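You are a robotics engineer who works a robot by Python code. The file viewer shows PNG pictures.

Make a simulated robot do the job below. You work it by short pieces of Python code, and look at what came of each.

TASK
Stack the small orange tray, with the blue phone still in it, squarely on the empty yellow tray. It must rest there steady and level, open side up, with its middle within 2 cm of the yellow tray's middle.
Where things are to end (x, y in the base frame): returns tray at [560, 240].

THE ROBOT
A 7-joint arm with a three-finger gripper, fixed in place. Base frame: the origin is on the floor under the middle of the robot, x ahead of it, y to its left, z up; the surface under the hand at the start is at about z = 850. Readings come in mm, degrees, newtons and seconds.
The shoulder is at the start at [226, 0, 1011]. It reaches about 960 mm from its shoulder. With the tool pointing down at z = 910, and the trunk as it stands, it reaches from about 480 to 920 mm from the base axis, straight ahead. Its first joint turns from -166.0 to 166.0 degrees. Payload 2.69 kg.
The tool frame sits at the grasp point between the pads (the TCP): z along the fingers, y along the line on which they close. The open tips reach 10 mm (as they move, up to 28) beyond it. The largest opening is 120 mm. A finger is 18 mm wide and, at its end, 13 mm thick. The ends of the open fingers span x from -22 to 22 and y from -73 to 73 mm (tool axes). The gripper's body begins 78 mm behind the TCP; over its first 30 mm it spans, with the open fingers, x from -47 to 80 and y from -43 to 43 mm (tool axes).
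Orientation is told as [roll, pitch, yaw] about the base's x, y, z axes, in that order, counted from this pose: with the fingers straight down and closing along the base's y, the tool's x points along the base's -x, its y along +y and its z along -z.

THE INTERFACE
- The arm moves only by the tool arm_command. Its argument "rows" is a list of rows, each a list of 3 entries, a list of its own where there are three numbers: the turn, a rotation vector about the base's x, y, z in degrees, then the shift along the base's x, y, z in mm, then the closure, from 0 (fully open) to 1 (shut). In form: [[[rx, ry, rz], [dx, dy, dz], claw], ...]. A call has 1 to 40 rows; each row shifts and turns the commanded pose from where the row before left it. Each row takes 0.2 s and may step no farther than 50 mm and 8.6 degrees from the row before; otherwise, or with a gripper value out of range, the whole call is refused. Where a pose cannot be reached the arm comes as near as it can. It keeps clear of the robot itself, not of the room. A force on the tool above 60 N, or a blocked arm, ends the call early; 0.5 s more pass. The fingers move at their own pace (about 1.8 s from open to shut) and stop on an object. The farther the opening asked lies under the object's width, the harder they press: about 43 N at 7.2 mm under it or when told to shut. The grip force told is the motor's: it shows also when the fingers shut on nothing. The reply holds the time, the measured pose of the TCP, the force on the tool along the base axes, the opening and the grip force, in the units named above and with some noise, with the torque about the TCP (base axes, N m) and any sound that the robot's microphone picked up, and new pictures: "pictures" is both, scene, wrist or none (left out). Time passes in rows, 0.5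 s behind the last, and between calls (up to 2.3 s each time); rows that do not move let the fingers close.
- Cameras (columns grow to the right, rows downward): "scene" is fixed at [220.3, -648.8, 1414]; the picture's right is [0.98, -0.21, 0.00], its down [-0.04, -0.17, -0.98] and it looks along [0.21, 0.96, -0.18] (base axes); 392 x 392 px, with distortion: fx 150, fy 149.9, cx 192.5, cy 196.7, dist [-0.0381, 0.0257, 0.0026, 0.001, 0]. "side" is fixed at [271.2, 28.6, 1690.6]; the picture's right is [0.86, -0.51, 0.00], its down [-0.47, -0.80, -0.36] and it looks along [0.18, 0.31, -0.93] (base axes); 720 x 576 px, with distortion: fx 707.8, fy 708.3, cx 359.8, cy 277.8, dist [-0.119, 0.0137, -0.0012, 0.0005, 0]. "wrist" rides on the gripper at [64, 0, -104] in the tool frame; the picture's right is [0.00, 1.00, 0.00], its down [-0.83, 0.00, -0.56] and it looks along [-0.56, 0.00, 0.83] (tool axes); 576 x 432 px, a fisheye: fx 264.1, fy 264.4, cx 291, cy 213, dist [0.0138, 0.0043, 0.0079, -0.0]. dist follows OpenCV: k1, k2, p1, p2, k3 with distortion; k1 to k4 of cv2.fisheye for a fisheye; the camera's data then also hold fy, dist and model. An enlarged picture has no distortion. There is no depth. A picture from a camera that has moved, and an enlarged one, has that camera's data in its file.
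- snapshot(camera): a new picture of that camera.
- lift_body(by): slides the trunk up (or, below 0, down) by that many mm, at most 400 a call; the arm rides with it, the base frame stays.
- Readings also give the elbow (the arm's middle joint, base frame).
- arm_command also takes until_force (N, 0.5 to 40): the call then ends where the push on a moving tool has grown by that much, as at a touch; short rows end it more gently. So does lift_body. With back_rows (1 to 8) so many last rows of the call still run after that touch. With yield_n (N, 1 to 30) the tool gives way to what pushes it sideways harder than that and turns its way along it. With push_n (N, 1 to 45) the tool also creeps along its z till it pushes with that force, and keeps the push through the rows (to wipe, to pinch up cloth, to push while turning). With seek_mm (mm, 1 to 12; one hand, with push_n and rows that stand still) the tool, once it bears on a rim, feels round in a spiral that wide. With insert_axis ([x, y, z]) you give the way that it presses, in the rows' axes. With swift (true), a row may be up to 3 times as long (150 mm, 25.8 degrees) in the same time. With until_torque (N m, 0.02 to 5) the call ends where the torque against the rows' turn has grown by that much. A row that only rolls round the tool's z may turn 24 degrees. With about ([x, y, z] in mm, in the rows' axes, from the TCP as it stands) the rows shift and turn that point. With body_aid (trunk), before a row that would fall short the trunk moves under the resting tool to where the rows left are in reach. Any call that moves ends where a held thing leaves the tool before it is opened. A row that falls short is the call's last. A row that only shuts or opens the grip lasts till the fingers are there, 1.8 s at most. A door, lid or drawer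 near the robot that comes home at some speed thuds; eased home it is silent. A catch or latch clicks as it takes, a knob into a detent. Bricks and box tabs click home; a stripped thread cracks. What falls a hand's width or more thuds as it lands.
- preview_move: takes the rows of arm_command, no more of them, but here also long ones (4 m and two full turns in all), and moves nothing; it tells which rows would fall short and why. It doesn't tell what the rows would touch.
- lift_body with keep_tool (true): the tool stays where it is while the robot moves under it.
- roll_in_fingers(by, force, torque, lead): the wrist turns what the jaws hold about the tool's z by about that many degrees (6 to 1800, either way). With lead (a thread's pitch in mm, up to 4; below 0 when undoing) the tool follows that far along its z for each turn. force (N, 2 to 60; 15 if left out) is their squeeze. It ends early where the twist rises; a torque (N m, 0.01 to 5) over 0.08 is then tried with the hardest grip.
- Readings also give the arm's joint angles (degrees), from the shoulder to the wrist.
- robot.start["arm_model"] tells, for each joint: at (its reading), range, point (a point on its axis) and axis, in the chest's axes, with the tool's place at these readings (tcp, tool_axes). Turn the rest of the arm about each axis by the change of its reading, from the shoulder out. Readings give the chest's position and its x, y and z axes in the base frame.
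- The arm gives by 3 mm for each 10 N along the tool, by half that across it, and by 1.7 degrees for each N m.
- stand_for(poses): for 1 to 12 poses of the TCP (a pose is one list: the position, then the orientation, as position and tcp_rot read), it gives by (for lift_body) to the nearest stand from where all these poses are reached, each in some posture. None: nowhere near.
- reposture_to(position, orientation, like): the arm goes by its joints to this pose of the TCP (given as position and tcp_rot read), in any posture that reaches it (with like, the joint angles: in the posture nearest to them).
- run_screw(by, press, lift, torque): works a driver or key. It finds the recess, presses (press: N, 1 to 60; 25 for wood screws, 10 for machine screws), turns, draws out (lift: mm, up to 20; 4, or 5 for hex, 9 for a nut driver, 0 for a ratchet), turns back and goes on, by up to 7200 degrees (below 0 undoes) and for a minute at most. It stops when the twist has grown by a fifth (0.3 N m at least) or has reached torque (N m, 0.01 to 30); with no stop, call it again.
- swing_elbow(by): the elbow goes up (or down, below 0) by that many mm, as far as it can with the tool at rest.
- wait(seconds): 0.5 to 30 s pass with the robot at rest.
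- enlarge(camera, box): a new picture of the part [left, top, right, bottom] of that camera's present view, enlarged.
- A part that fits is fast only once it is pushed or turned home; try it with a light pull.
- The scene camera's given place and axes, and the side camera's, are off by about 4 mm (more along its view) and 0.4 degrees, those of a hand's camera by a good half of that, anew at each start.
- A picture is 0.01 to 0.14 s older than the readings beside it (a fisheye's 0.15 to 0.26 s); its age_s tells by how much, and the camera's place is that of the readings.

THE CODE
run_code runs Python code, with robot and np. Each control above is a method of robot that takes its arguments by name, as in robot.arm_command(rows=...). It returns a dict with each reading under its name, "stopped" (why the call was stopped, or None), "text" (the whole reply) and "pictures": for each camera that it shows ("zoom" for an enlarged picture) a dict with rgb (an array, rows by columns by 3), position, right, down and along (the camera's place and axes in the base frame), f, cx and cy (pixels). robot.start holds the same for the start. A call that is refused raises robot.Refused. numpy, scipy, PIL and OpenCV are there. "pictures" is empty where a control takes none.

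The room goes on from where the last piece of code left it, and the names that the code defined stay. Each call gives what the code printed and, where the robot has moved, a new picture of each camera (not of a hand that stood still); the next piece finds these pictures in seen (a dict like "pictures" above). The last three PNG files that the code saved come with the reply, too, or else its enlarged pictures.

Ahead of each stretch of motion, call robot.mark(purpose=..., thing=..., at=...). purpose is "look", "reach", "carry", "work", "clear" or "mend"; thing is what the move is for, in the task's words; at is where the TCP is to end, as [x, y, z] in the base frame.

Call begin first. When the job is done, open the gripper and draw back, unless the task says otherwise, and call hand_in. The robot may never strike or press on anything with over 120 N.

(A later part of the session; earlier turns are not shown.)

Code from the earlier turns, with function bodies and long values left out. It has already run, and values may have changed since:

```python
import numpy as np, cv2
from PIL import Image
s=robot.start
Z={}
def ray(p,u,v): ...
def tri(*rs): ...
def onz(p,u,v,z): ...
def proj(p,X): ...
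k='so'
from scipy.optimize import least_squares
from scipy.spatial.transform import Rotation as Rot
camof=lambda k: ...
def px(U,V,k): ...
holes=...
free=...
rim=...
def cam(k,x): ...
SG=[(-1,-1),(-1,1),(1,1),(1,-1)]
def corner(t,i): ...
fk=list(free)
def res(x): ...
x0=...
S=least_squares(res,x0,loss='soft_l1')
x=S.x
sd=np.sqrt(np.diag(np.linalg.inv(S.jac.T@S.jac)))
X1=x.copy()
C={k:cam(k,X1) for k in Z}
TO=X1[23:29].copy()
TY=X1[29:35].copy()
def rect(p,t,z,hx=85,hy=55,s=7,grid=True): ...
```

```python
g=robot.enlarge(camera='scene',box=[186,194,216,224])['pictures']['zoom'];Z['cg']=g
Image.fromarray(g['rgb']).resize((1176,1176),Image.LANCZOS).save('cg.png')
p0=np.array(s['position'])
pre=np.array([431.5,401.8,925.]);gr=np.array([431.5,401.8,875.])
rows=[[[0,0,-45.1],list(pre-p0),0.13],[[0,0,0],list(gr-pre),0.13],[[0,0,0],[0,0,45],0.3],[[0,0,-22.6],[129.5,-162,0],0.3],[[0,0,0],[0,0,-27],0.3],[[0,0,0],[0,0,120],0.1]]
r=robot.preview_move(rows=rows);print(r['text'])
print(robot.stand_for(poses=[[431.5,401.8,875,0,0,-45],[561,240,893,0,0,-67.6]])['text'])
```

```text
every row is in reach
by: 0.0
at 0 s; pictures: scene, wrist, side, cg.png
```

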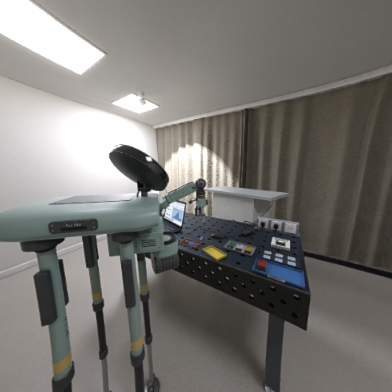

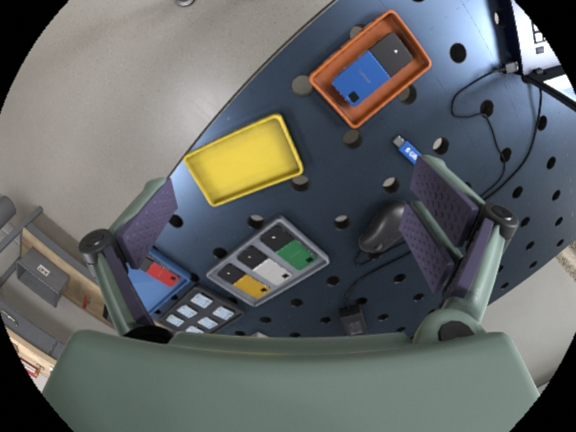

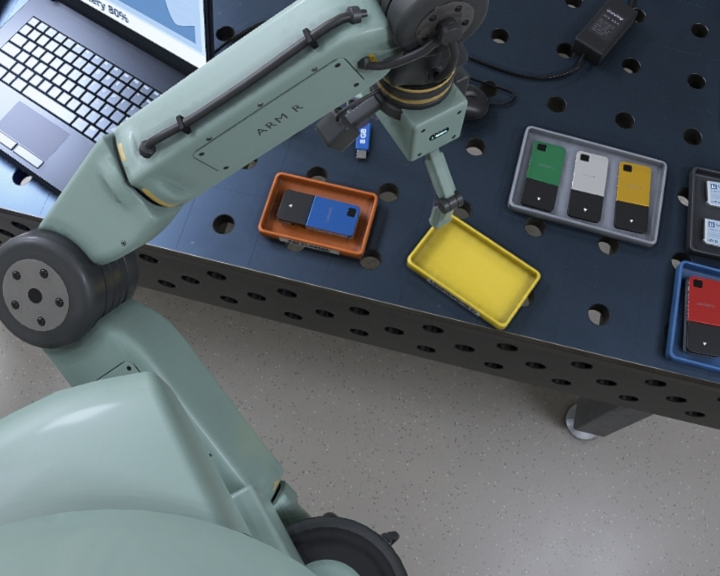

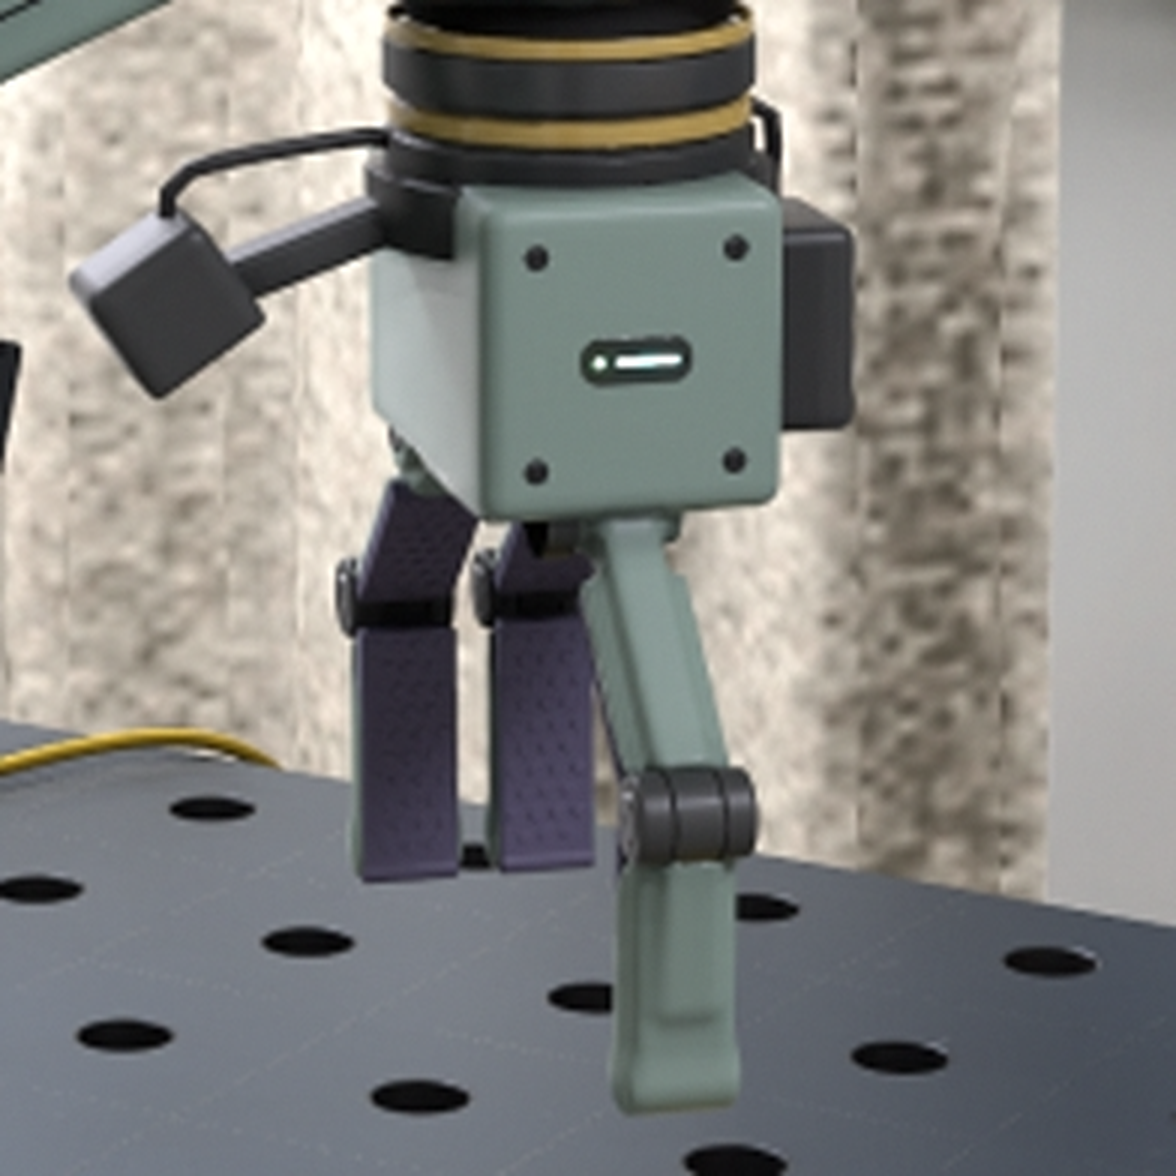

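```python
W0=s['pictures']['wrist']
Z['wf0']=robot.enlarge(camera='wrist',box=[90,160,210,280])['pictures']['zoom']
Z['wf0b']=robot.enlarge(camera='wrist',box=[385,140,515,300])['pictures']['zoom']
cmd=dict(p=np.array(s['position'],float),yaw=0.1,c=0.0)
log=[]
def go(path,yaws,cs,**kw):
    rows=[];p=cmd['p'].copy();y=cmd['yaw']
    for q,a,c in zip(path,yaws,cs):
        rows.append([[0,0,float(a-y)],[float(v) for v in (np.array(q)-p)],float(c)]);p=np.array(q,float);y=a
    r=robot.arm_command(rows=rows,**kw)
    cmd.update(p=p,yaw=y,c=cs[-1]);log.append(r);print(r['text'])
    return r
def ease(n):
    t=np.arange(1,n+1)/n;return t*t*(3-2*t)
pre=np.array([431.4,401.8,912.])
n=11;e=ease(n);a=cmd['p'].copy()
ctrl=np.array([pre[0],pre[1],1010.])
path=[(1-t)**2*a+2*t*(1-t)*ctrl+t*t*pre for t in e]
ey=np.r_[ease(n-1),1]
robot.mark(purpose='reach',thing='orange tray',at=[431.4,401.8,875])
r=go(path,0.1+(-45.03-0.1)*ey,0.15*ey)
```

```text
t: 2.9
position: [433.2, 401.1, 912.4]
tcp_rot: [-0.1, 0.2, -45.0]
ft_force: [0.6, -0.4, 0.1]
wrist_torque: [0.0, -0.01, 0.03]
width: 102.5
gripper_force: 0.0
joint angles: [-119.1, 100.9, 77.2, 109.8, -104.8, -98.3, 52.1]
elbow: [82.9, 321.5, 1087.6]
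joints allow a turn about the tool's z of: [120.0, -40.0]
trunk travel left (down, up): [-588.0, 25.0]
chest position: [126.2, -0.0, 1012.7]
chest axes: [[1.0, 0.0, 0.0], [0.0, 1.0, 0.0], [0.0, 0.0, 1.0]]
at 3 s; pictures: scene, wrist, side, 013_zoom.png, 014_zoom.png
```

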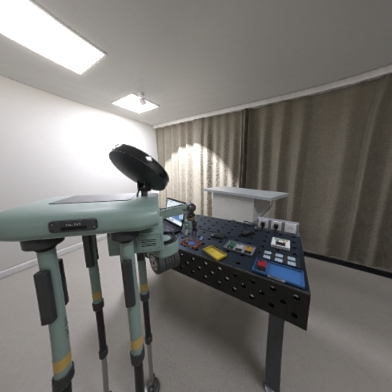

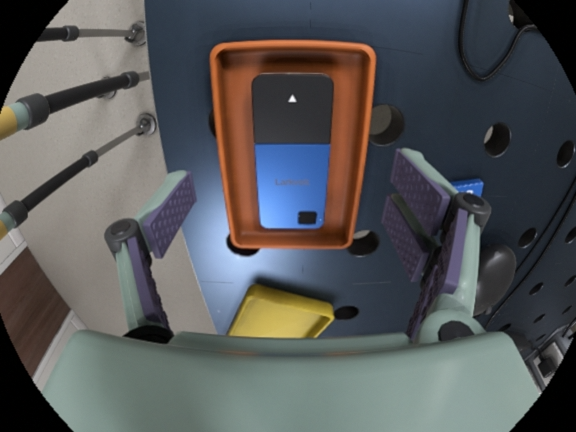

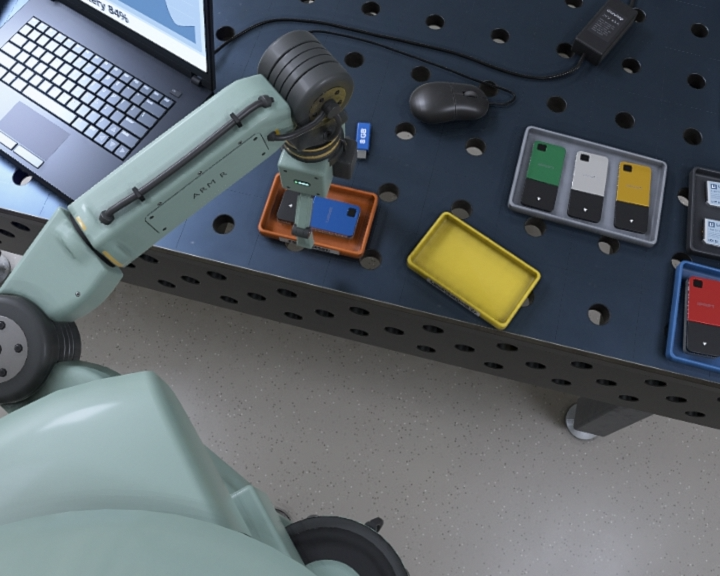

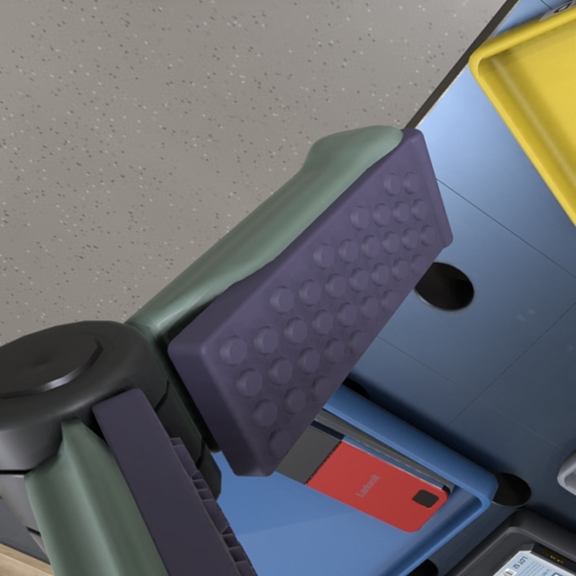

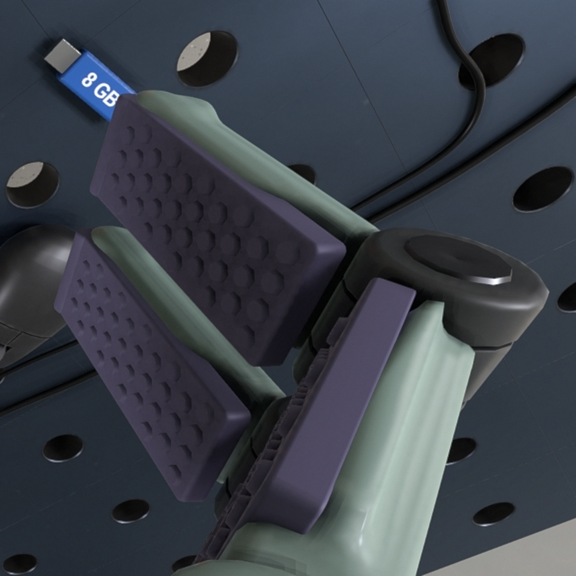

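```python
R1=r
def enl(k,camera,box,sc=2):
    Z[k]=robot.enlarge(camera=camera,box=box)['pictures']['zoom']
    im=Z[k]['rgb'];Image.fromarray(im).resize((im.shape[1]*sc,im.shape[0]*sc),Image.LANCZOS).save(k+'.png')
    print(k,{a:(v if a!='rgb' else v.shape) for a,v in Z[k].items()})
np.set_printoptions(precision=4,suppress=True)
enl('sy2','side',[395,200,555,340])
enl('wy2','wrist',[215,220,385,345])
enl('wo2','wrist',[175,30,415,270])
enl('cg2','scene',[177,222,205,250],3)
enl('wf1','wrist',[110,160,230,280])
```

```text
sy2 {'position': array([ 271.2,   28.6, 1690.6]), 'right': array([ 0.8611, -0.5084,  0.    ]), 'down': array([-0.4745, -0.8037, -0.359 ]), 'along': array([ 0.1825,  0.3091, -0.9334]), 'f': 2898.8, 'cx': -115.9, 'cy': 321.1, 'age_s': 0.093, 'rgb': (579, 720, 3)}
wy2 {'position': array([ 387.8,  445.5, 1016.1]), 'right': array([ 0.7054,  0.7088, -0.002 ]), 'down': array([ 0.5909, -0.5867,  0.5539]), 'along': array([ 0.3914, -0.3918, -0.8327]), 'f': 792.2, 'cx': 255.0, 'cy': 52.3, 'age_s': 0.23, 'rgb': (576, 576, 3)}
wo2 {'position': array([ 387.8,  445.5, 1016.1]), 'right': array([ 0.7054,  0.7088, -0.002 ]), 'down': array([ 0.5909, -0.5867,  0.5539]), 'along': array([ 0.3914, -0.3918, -0.8327]), 'f': 492.6, 'cx': 276.6, 'cy': 450.3, 'age_s': 0.23, 'rgb': (576, 576, 3)}
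cg2 {'position': array([ 220.3, -648.8, 1414. ]), 'right': array([ 0.9772, -0.2122,  0.    ]), 'down': array([-0.0375, -0.1726, -0.9843]), 'along': array([ 0.2089,  0.9619, -0.1766]), 'f': 2084.9, 'cx': 217.3, 'cy': -351.5, 'age_s': 0.066, 'rgb': (392, 392, 3)}
wf1 {'position': array([ 387.8,  445.5, 1016.1]), 'right': array([ 0.7054,  0.7088, -0.002 ]), 'down': array([ 0.5909, -0.5867,  0.5539]), 'along': array([ 0.3914, -0.3918, -0.8327]), 'f': 969.6, 'cx': 803.7, 'cy': 255.8, 'age_s': 0.23, 'rgb': (576, 576, 3)}
at 3 s; pictures: wo2.png, cg2.png, wf1.png
```

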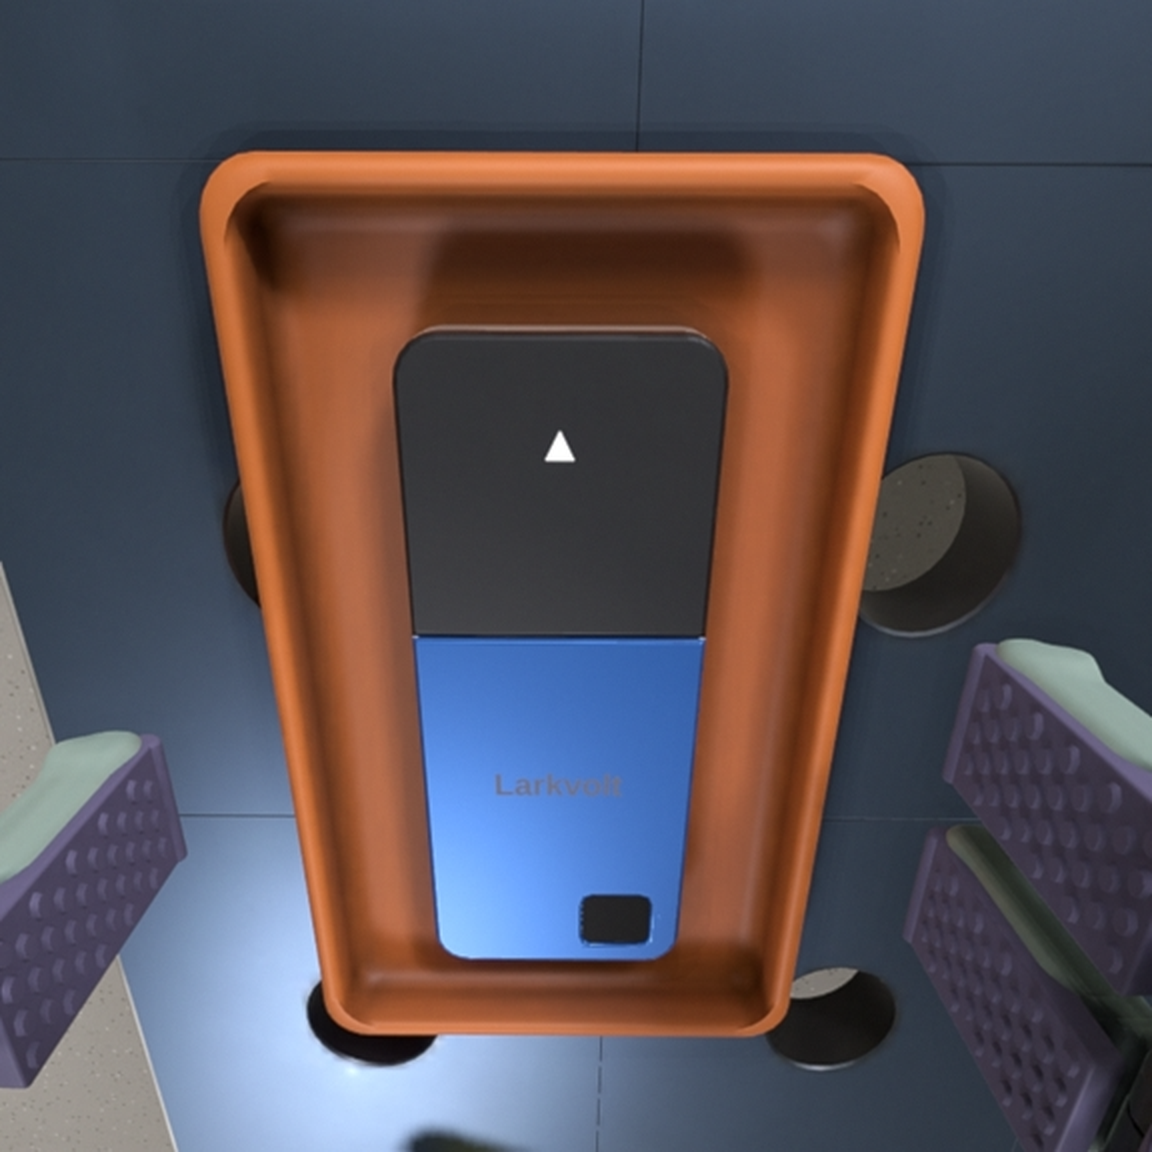

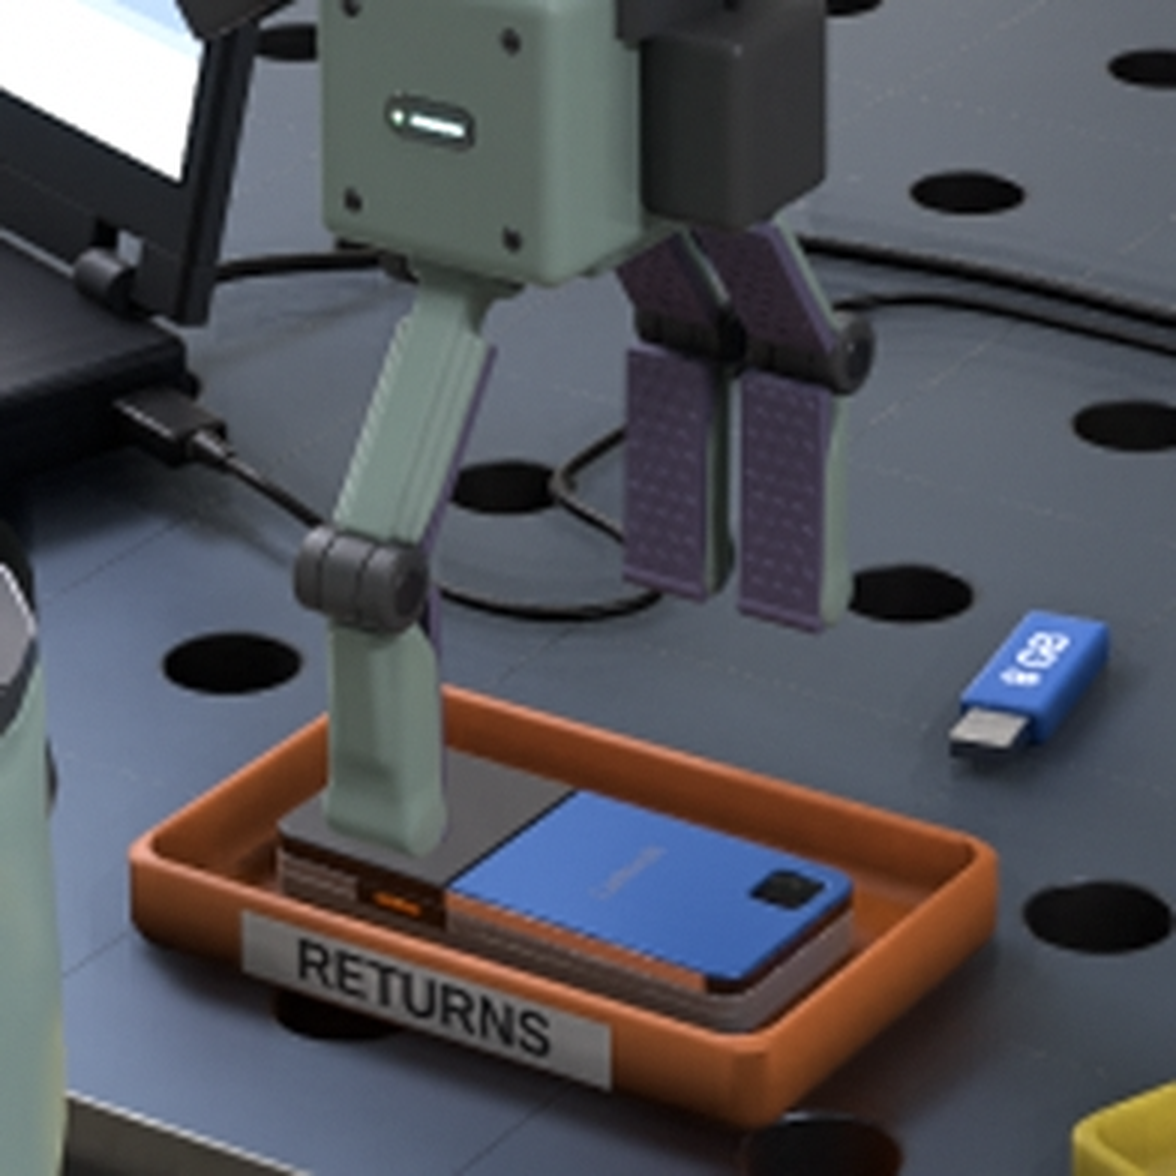

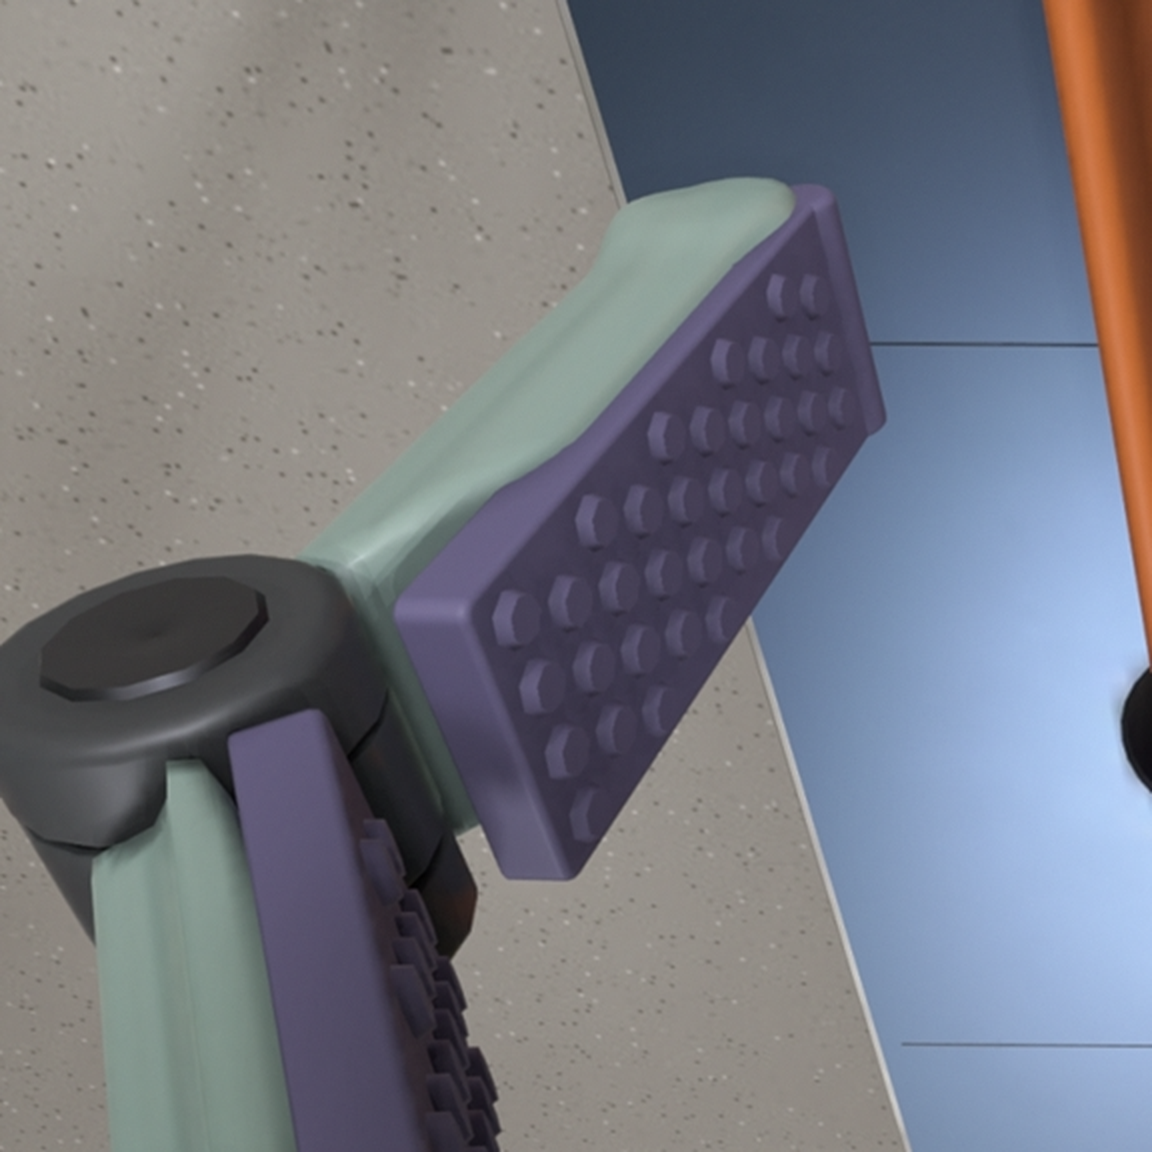

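```python
for i in range(4):
    q=robot.snapshot(camera='wrist');w=q['pictures']['wrist'];print(q['text'][:200].replace('\n',' | '),w['position'],w['right'],w['along'])
np.set_printoptions(precision=2,suppress=True)
C={k:cam(k,X1) for k in Z}
for a,b in [((976,648),(623,583)),((944,780),(702,602)),((928,832),(739,614)),((905,937),(820,632))]:
    print(tri(ray(C['wo2'],*px(*a,2)),ray(C['cg2'],*px(*b,3))))
print('arrow',tri(ray(C['wo2'],*px(560,450,2)),ray(C['co'],*px(378,405,3)),ray(C['so'],*px(462,497,2))))
Image.fromarray(np.vstack([rect(C['wo2'],TO,868.2),rect(C['sy2'],TY,868)])).save('ro.png')
im=Z['wy2']['rgb'];Image.fromarray(im).resize((1152,1152),Image.LANCZOS).save('wy2.png')
```

```text
taken [ 387.8  445.5 1016.1] [ 0.7054  0.7088 -0.002 ] [ 0.3914 -0.3918 -0.8327]
taken [ 387.8  445.5 1016.1] [ 0.7054  0.7088 -0.002 ] [ 0.3914 -0.3918 -0.8327]
taken [ 387.8  445.5 1016.1] [ 0.7054  0.7088 -0.002 ] [ 0.3914 -0.3918 -0.8327]
taken [ 387.8  445.5 1016.1] [ 0.7054  0.7088 -0.002 ] [ 0.3914 -0.3918 -0.8327]
(array([454.47, 453.23, 894.77]), [0.0, 0.0])
(array([467.07, 440.36, 895.38]), [0.0, 0.0])
(array([472.81, 434.34, 895.02]), [0.1, 0.1])
(array([485.49, 421.98, 895.61]), [0.2, 0.2])
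arrow (array([405.1 , 428.98, 868.19]), [0.6, 0.6, 0.7])
at 3 s; pictures: ro.png, wy2.png
```

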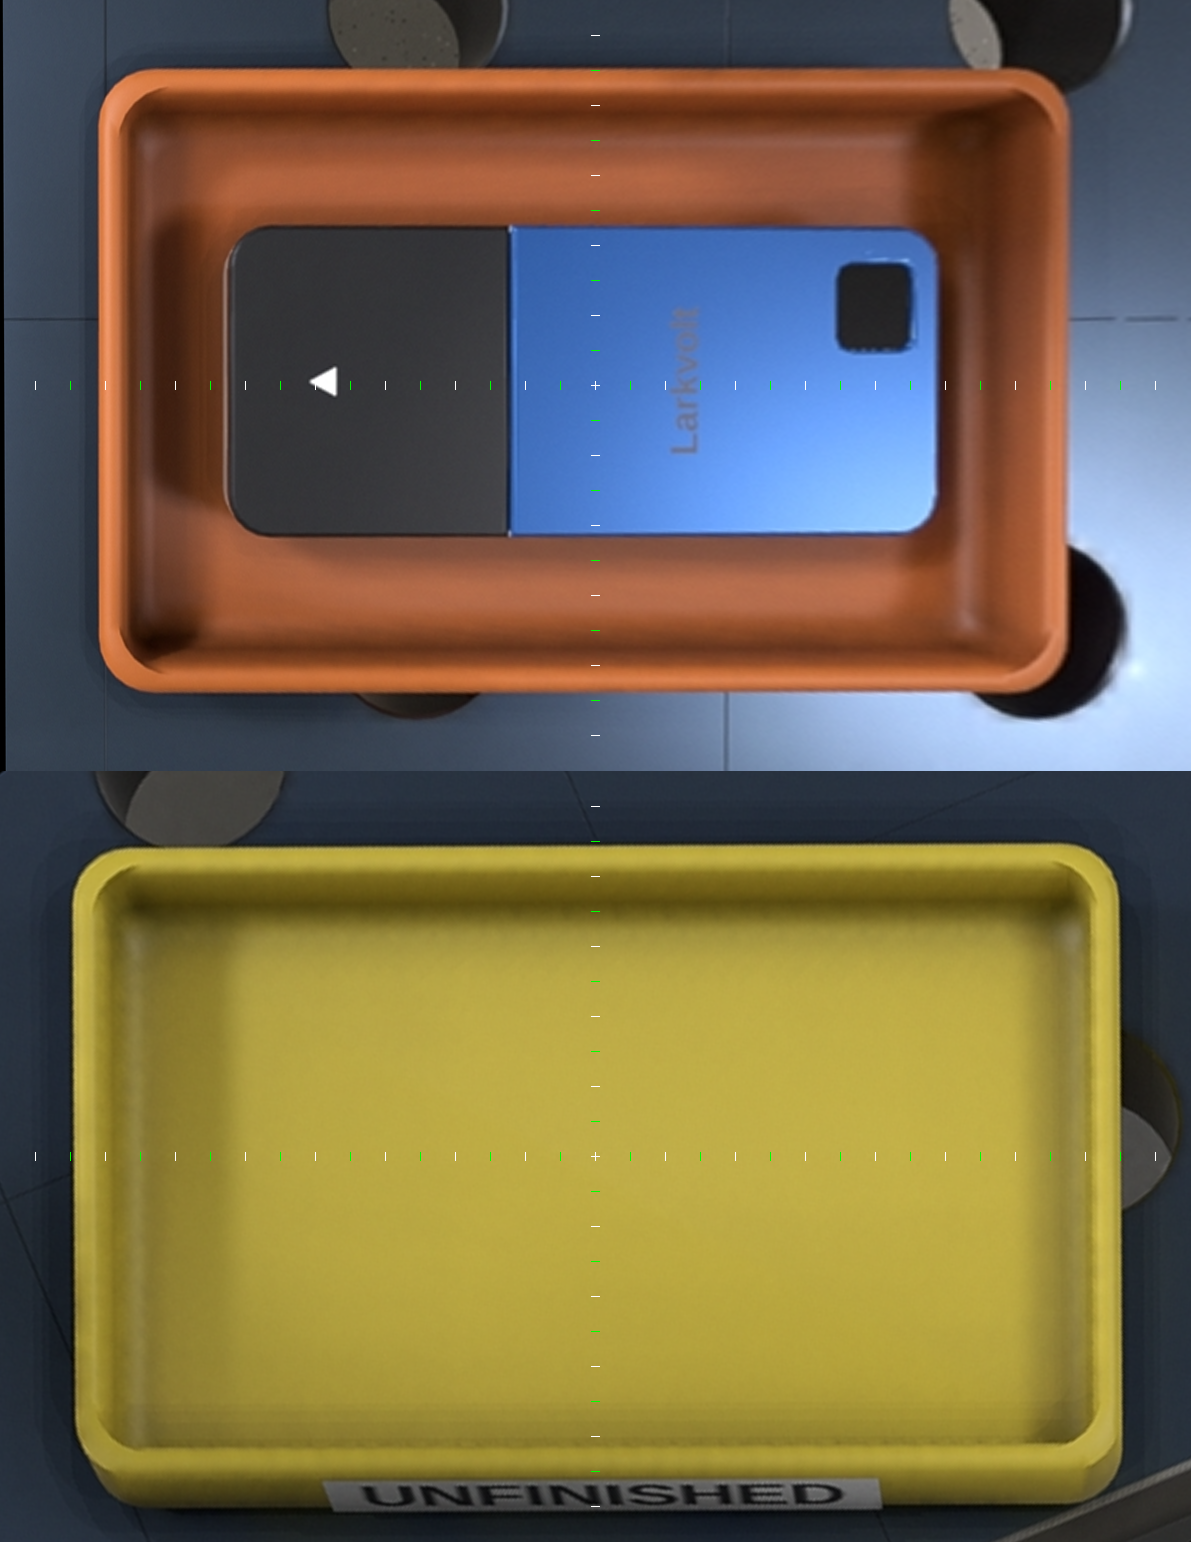

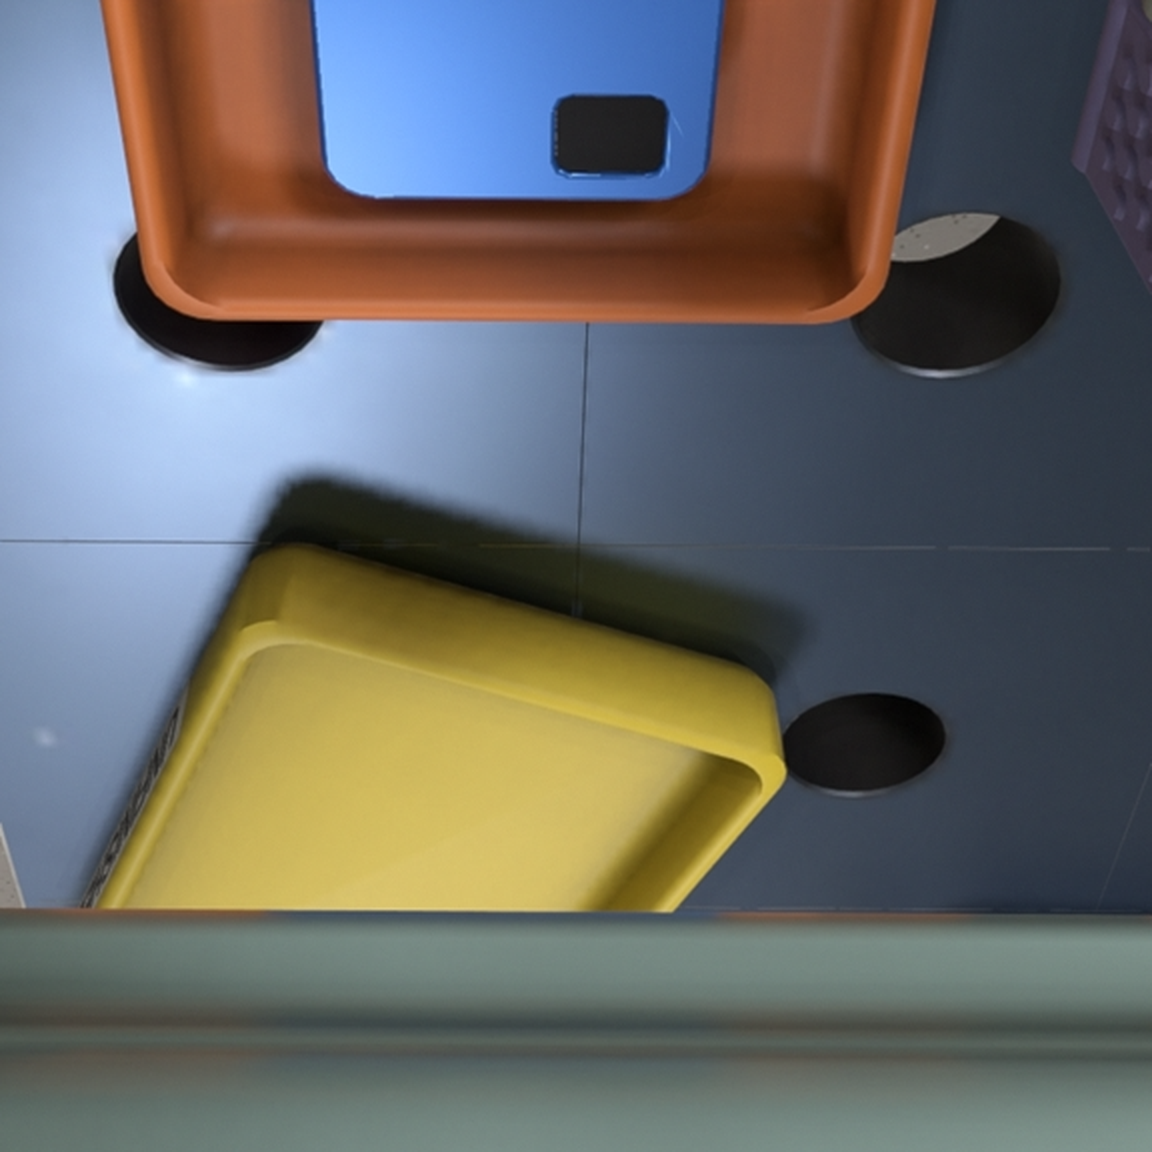

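```python
a=cmd['p'].copy();b=a+np.array([-1.7,1.5,-36.3])
e=ease(5)
path=[a+(b-a)*np.array([min(1,t*1.5),min(1,t*1.5),t]) for t in e]+[b,b]
robot.mark(purpose='reach',thing='orange tray',at=[431.4,402.7,876])
r=go(path,[cmd['yaw']]*7,[0.15]*5+[0.293,0.293]);R2=r
enl('wo3','wrist',[160,0,420,280])
enl('cg3','scene',[177,228,205,256],3)
enl('so3','side',[245,150,395,280])
```

```text
t: 5.3
position: [430.8, 404.2, 875.5]
tcp_rot: [-0.2, 0.2, -45.0]
ft_force: [0.6, 0.8, -0.3]
mean force: [0.04, 0.3, 0.43]
wrist_torque: [-0.02, -0.02, -0.04]
width: 90.0
gripper_force: 24.7
joint angles: [-119.5, 98.2, 80.7, 111.5, -101.2, -95.8, 51.9]
elbow: [82.3, 326.5, 1070.6]
joints allow a turn about the tool's z of: [120.0, -20.0]
trunk travel left (down, up): [-588.0, 25.0]
chest position: [126.2, -0.0, 1012.9]
chest axes: [[1.0, 0.0, 0.0], [0.0, 1.0, 0.0], [0.0, 0.0, 1.0]]
wo3 {'position': array([387.8, 448. , 978.8]), 'right': array([ 0.7 ,  0.71, -0.01]), 'down': array([ 0.59, -0.58,  0.55]), 'along': array([ 0.39, -0.39, -0.83]), 'f': 406.5, 'cx': 290.5, 'cy': 461.4, 'age_s': 0.215, 'rgb': (576, 576, 3)}
cg3 {'position': array([ 220.3, -648.8, 1414. ]), 'right': array([ 0.98, -0.21,  0.  ]), 'down': array([-0.04, -0.17, -0.98]), 'along': array([ 0.21,  0.96, -0.18]), 'f': 2084.9, 'cx': 217.3, 'cy': -435.0, 'age_s': 0.118, 'rgb': (392, 392, 3)}
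so3 {'position': array([ 271.2,   28.6, 1690.6]), 'right': array([ 0.86, -0.51,  0.  ]), 'down': array([-0.47, -0.8 , -0.36]), 'along': array([ 0.18,  0.31, -0.93]), 'f': 3133.0, 'cx': 537.6, 'cy': 568.8, 'age_s': 0.078, 'rgb': (579, 720, 3)}
at 5 s; pictures: scene, wrist, side, wo3.png, cg3.png, so3.png
```

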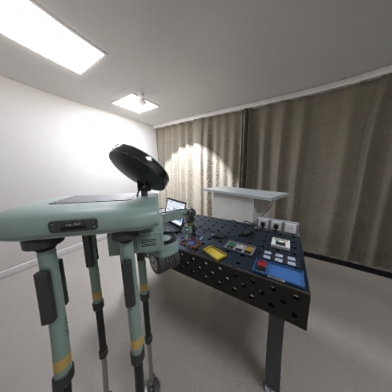

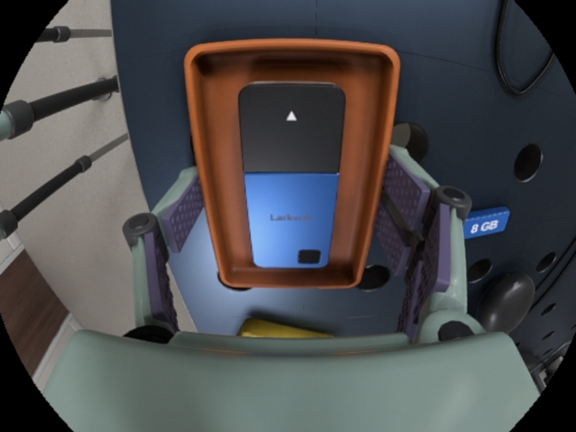

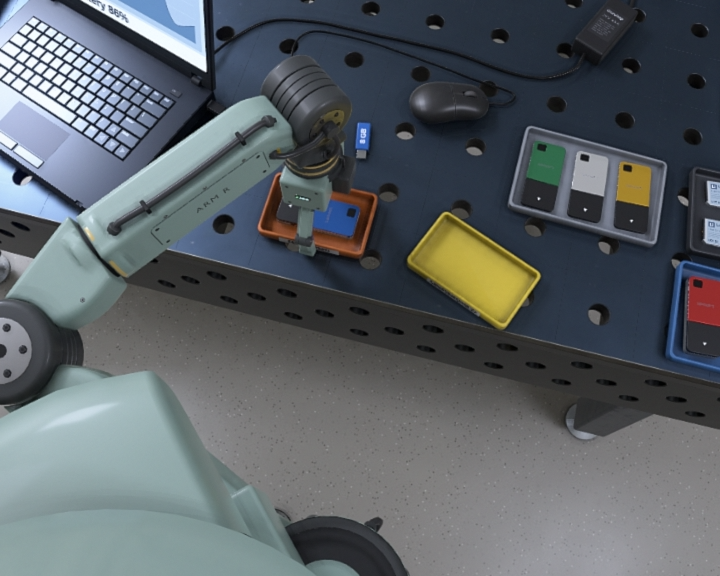

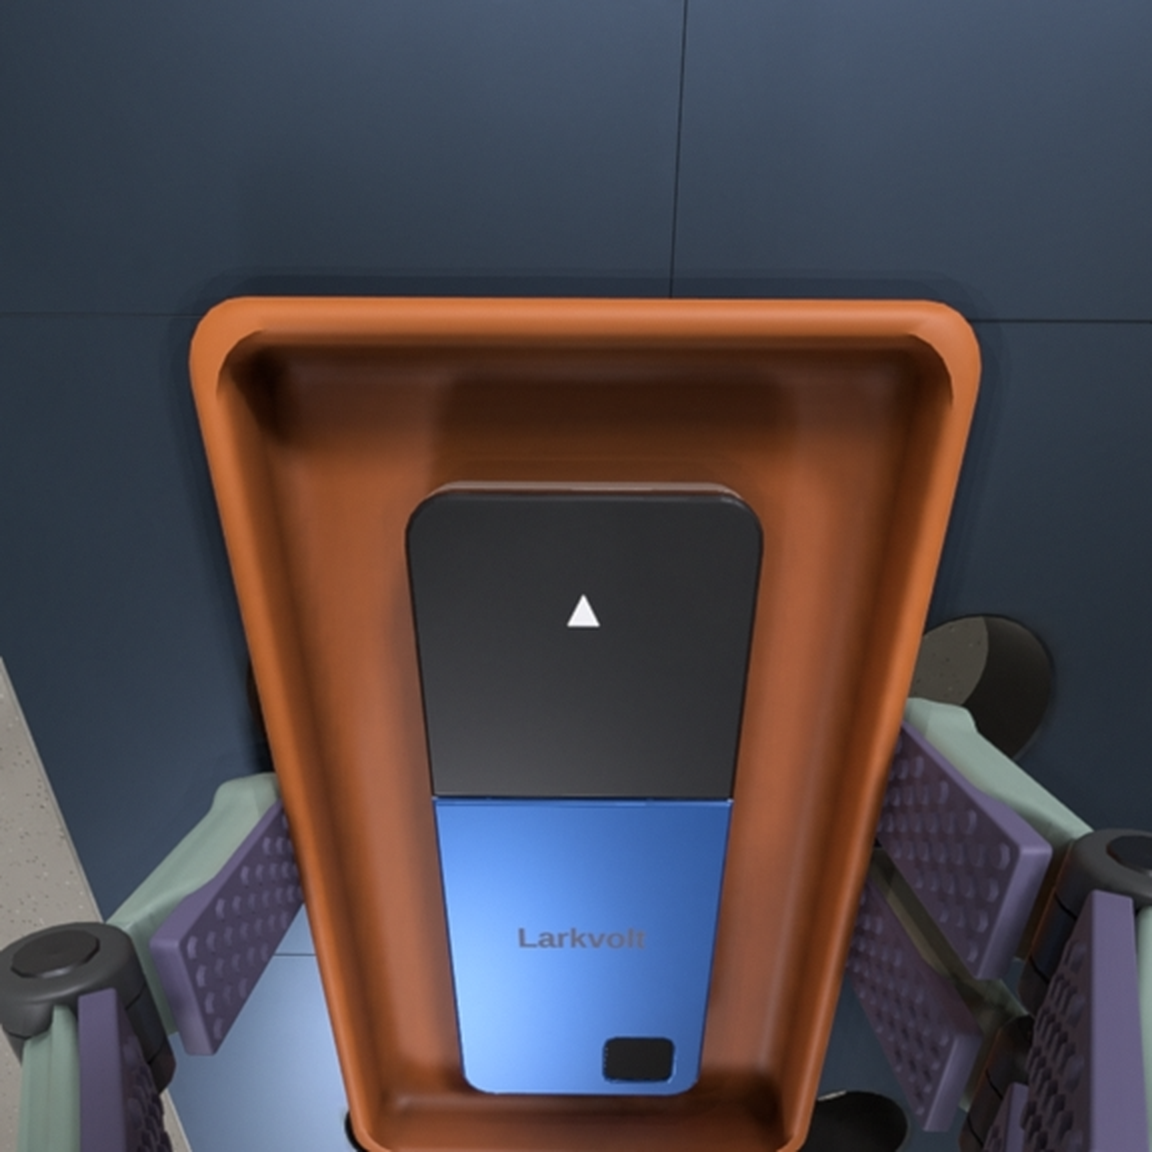

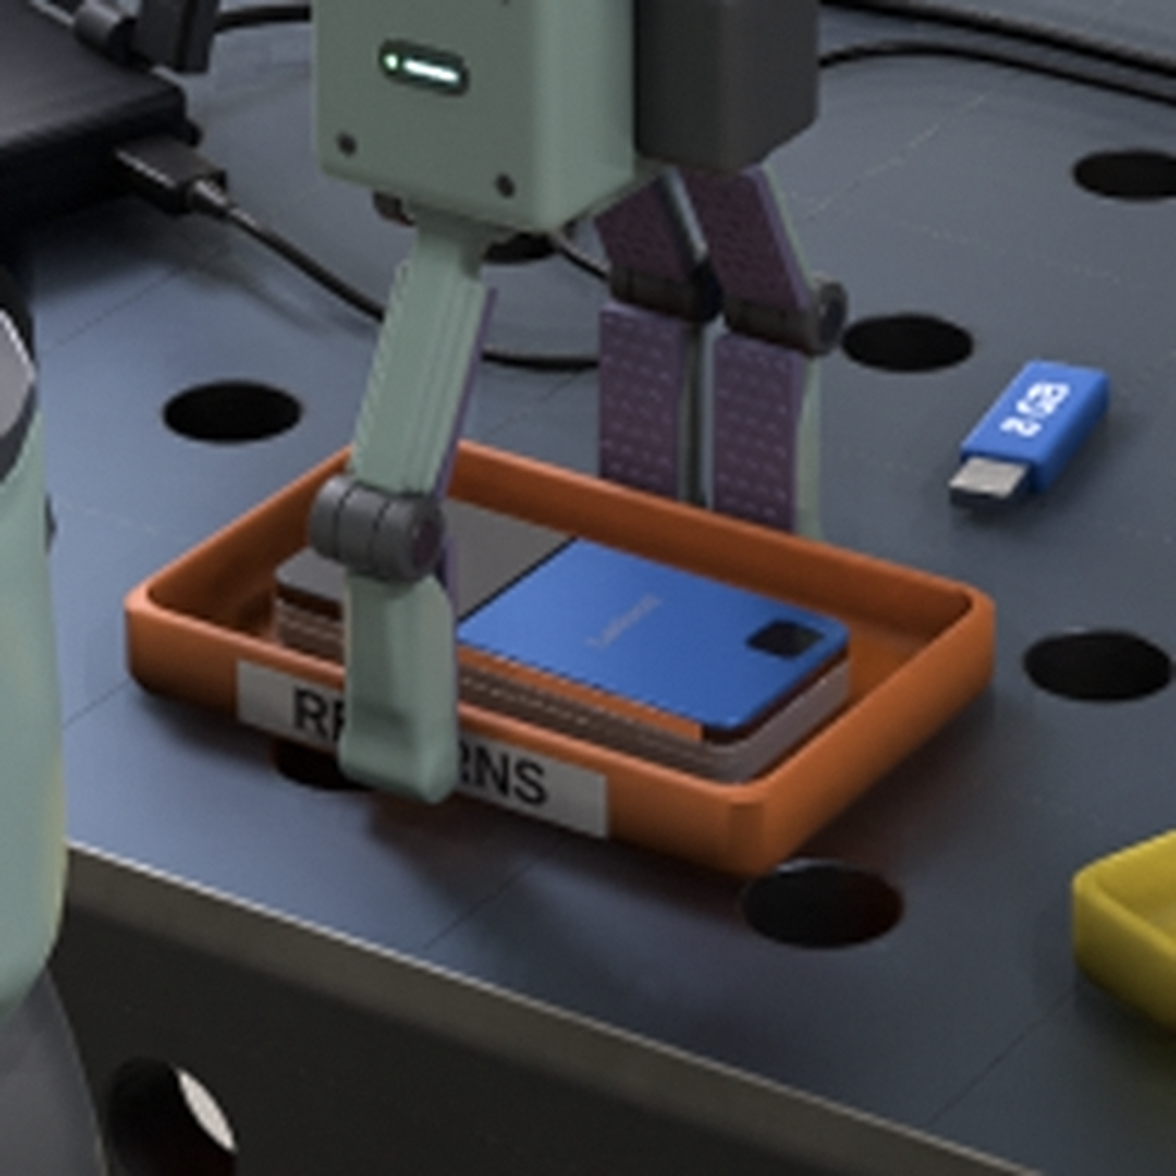

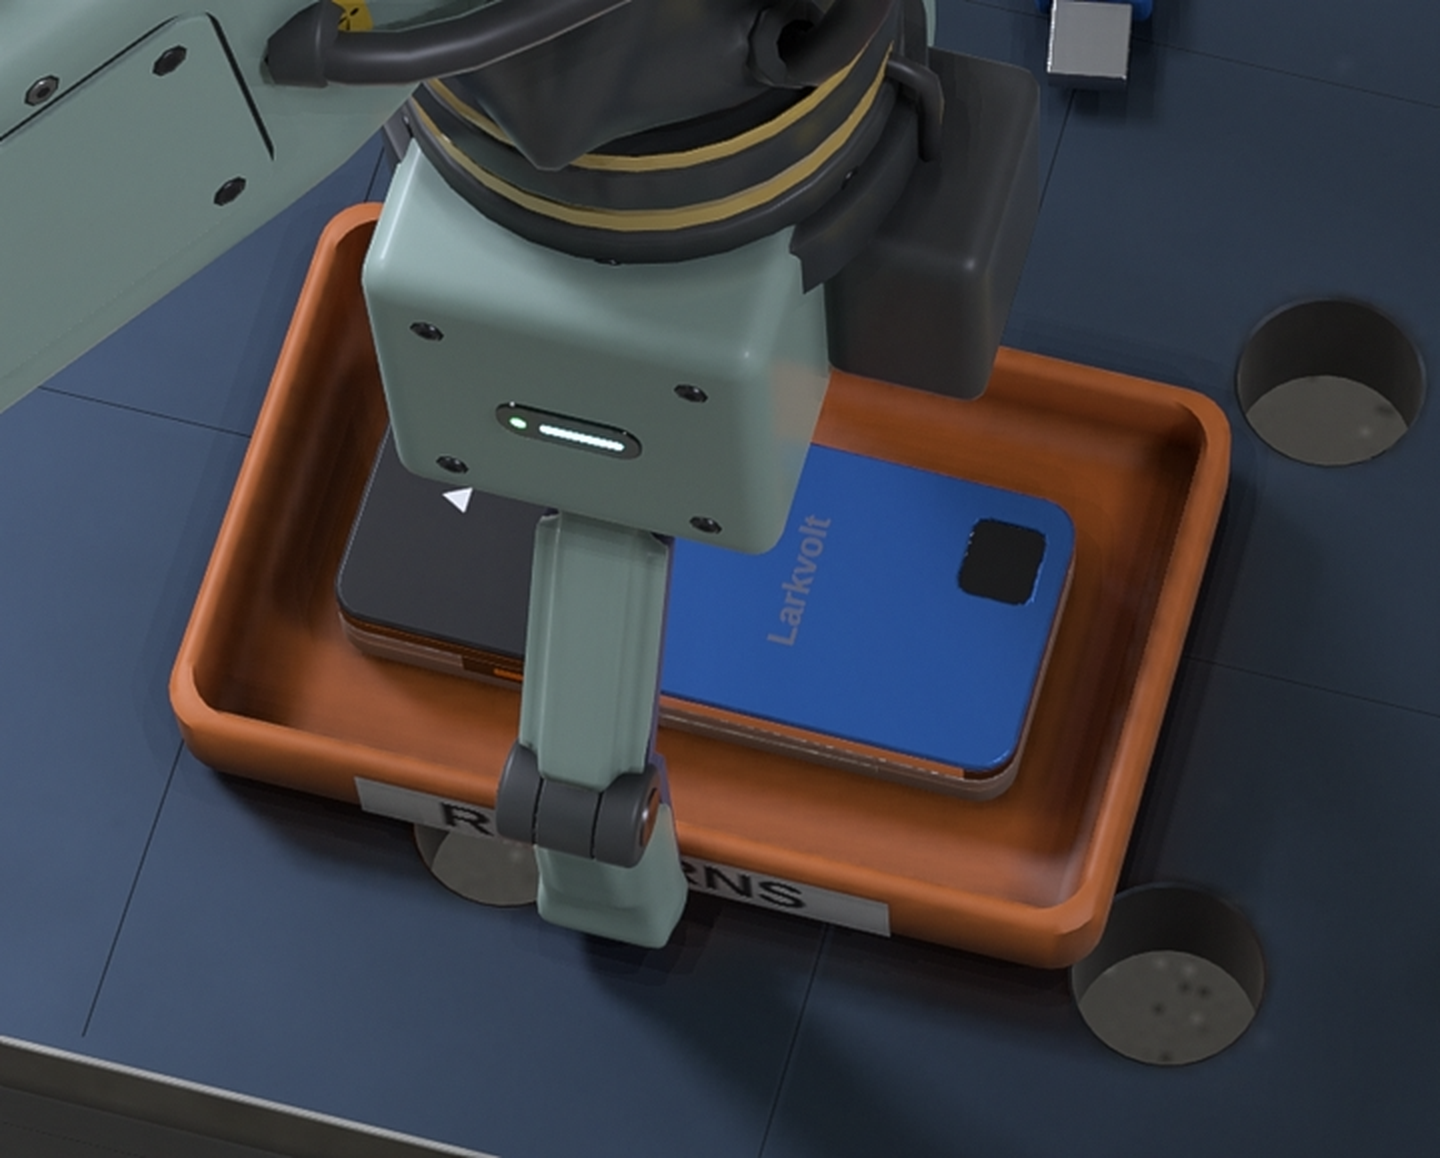

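```python
a=cmd['p'].copy();G=a.copy();y0=cmd['yaw']
d=np.array([130.3,-163.0])
n=14;t=np.arange(1,n+1)/n
def sm(t): t=np.clip(t,0,1);return t*t*(3-2*t)
h=sm((t-0.14)/0.80)
z=48*sm(t/0.36)-22*sm((t-0.66)/0.34)
path=[a+np.r_[d*hh,zz] for hh,zz in zip(h,z)]
print(np.c_[h*209,z].round(0).T)
path+= [path[-1]]*2
robot.mark(purpose='carry',thing='orange tray with the blue phone',at=[561,240,894])
r=go(path,list(y0-22.5*h)+[y0-22.5]*2,[0.293]*(n+2));R3=r
enl('wo4','wrist',[160,0,420,280])
enl('cg4','scene',[200,240,230,266],3)
enl('so4','side',[395,200,555,340])
```

```text
[[  0.   0.   5.  18.  38.  62.  89. 117. 144. 168. 189. 203. 209. 209.]
 [  5.  17.  31.  43.  48.  48.  48.  48.  48.  46.  41.  34.  29.  26.]]
t: 8.6
position: [560.6, 239.7, 900.3]
tcp_rot: [-0.1, 0.2, -67.4]
ft_force: [0.7, -0.5, -1.0]
mean force: [0.72, 0.33, -1.41]
wrist_torque: [-0.03, 0.04, 0.03]
width: 90.0
gripper_force: 24.1
joint angles: [-96.8, 103.4, 78.0, 118.0, -107.3, -94.1, 44.1]
elbow: [219.5, 350.6, 1101.3]
joints allow a turn about the tool's z of: [130.0, -70.0]
trunk travel left (down, up): [-588.0, 25.0]
chest position: [125.4, 0.2, 1010.7]
chest axes: [[1.0, 0.0, 0.0], [0.0, 1.0, 0.0], [0.0, 0.0, 1.0]]
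wo4 {'position': array([ 537.7,  297.9, 1004.7]), 'right': array([0.92, 0.39, 0.  ]), 'down': array([ 0.32, -0.77,  0.55]), 'along': array([ 0.22, -0.51, -0.83]), 'f': 406.5, 'cx': 290.5, 'cy': 461.4, 'age_s': 0.204, 'rgb': (576, 576, 3)}
cg4 {'position': array([ 220.3, -648.8, 1414. ]), 'right': array([ 0.98, -0.21,  0.  ]), 'down': array([-0.04, -0.17, -0.98]), 'along': array([ 0.21,  0.96, -0.18]), 'f': 1944.8, 'cx': -97.1, 'cy': -537.0, 'age_s': 0.073, 'rgb': (392, 392, 3)}
so4 {'position': array([ 271.2,   28.6, 1690.6]), 'right': array([ 0.86, -0.51,  0.  ]), 'down': array([-0.47, -0.8 , -0.36]), 'along': array([ 0.18,  0.31, -0.93]), 'f': 2898.8, 'cx': -115.9, 'cy': 321.1, 'age_s': 0.1, 'rgb': (579, 720, 3)}
at 9 s; pictures: scene, wrist, side, wo4.png, cg4.png, so4.png
```

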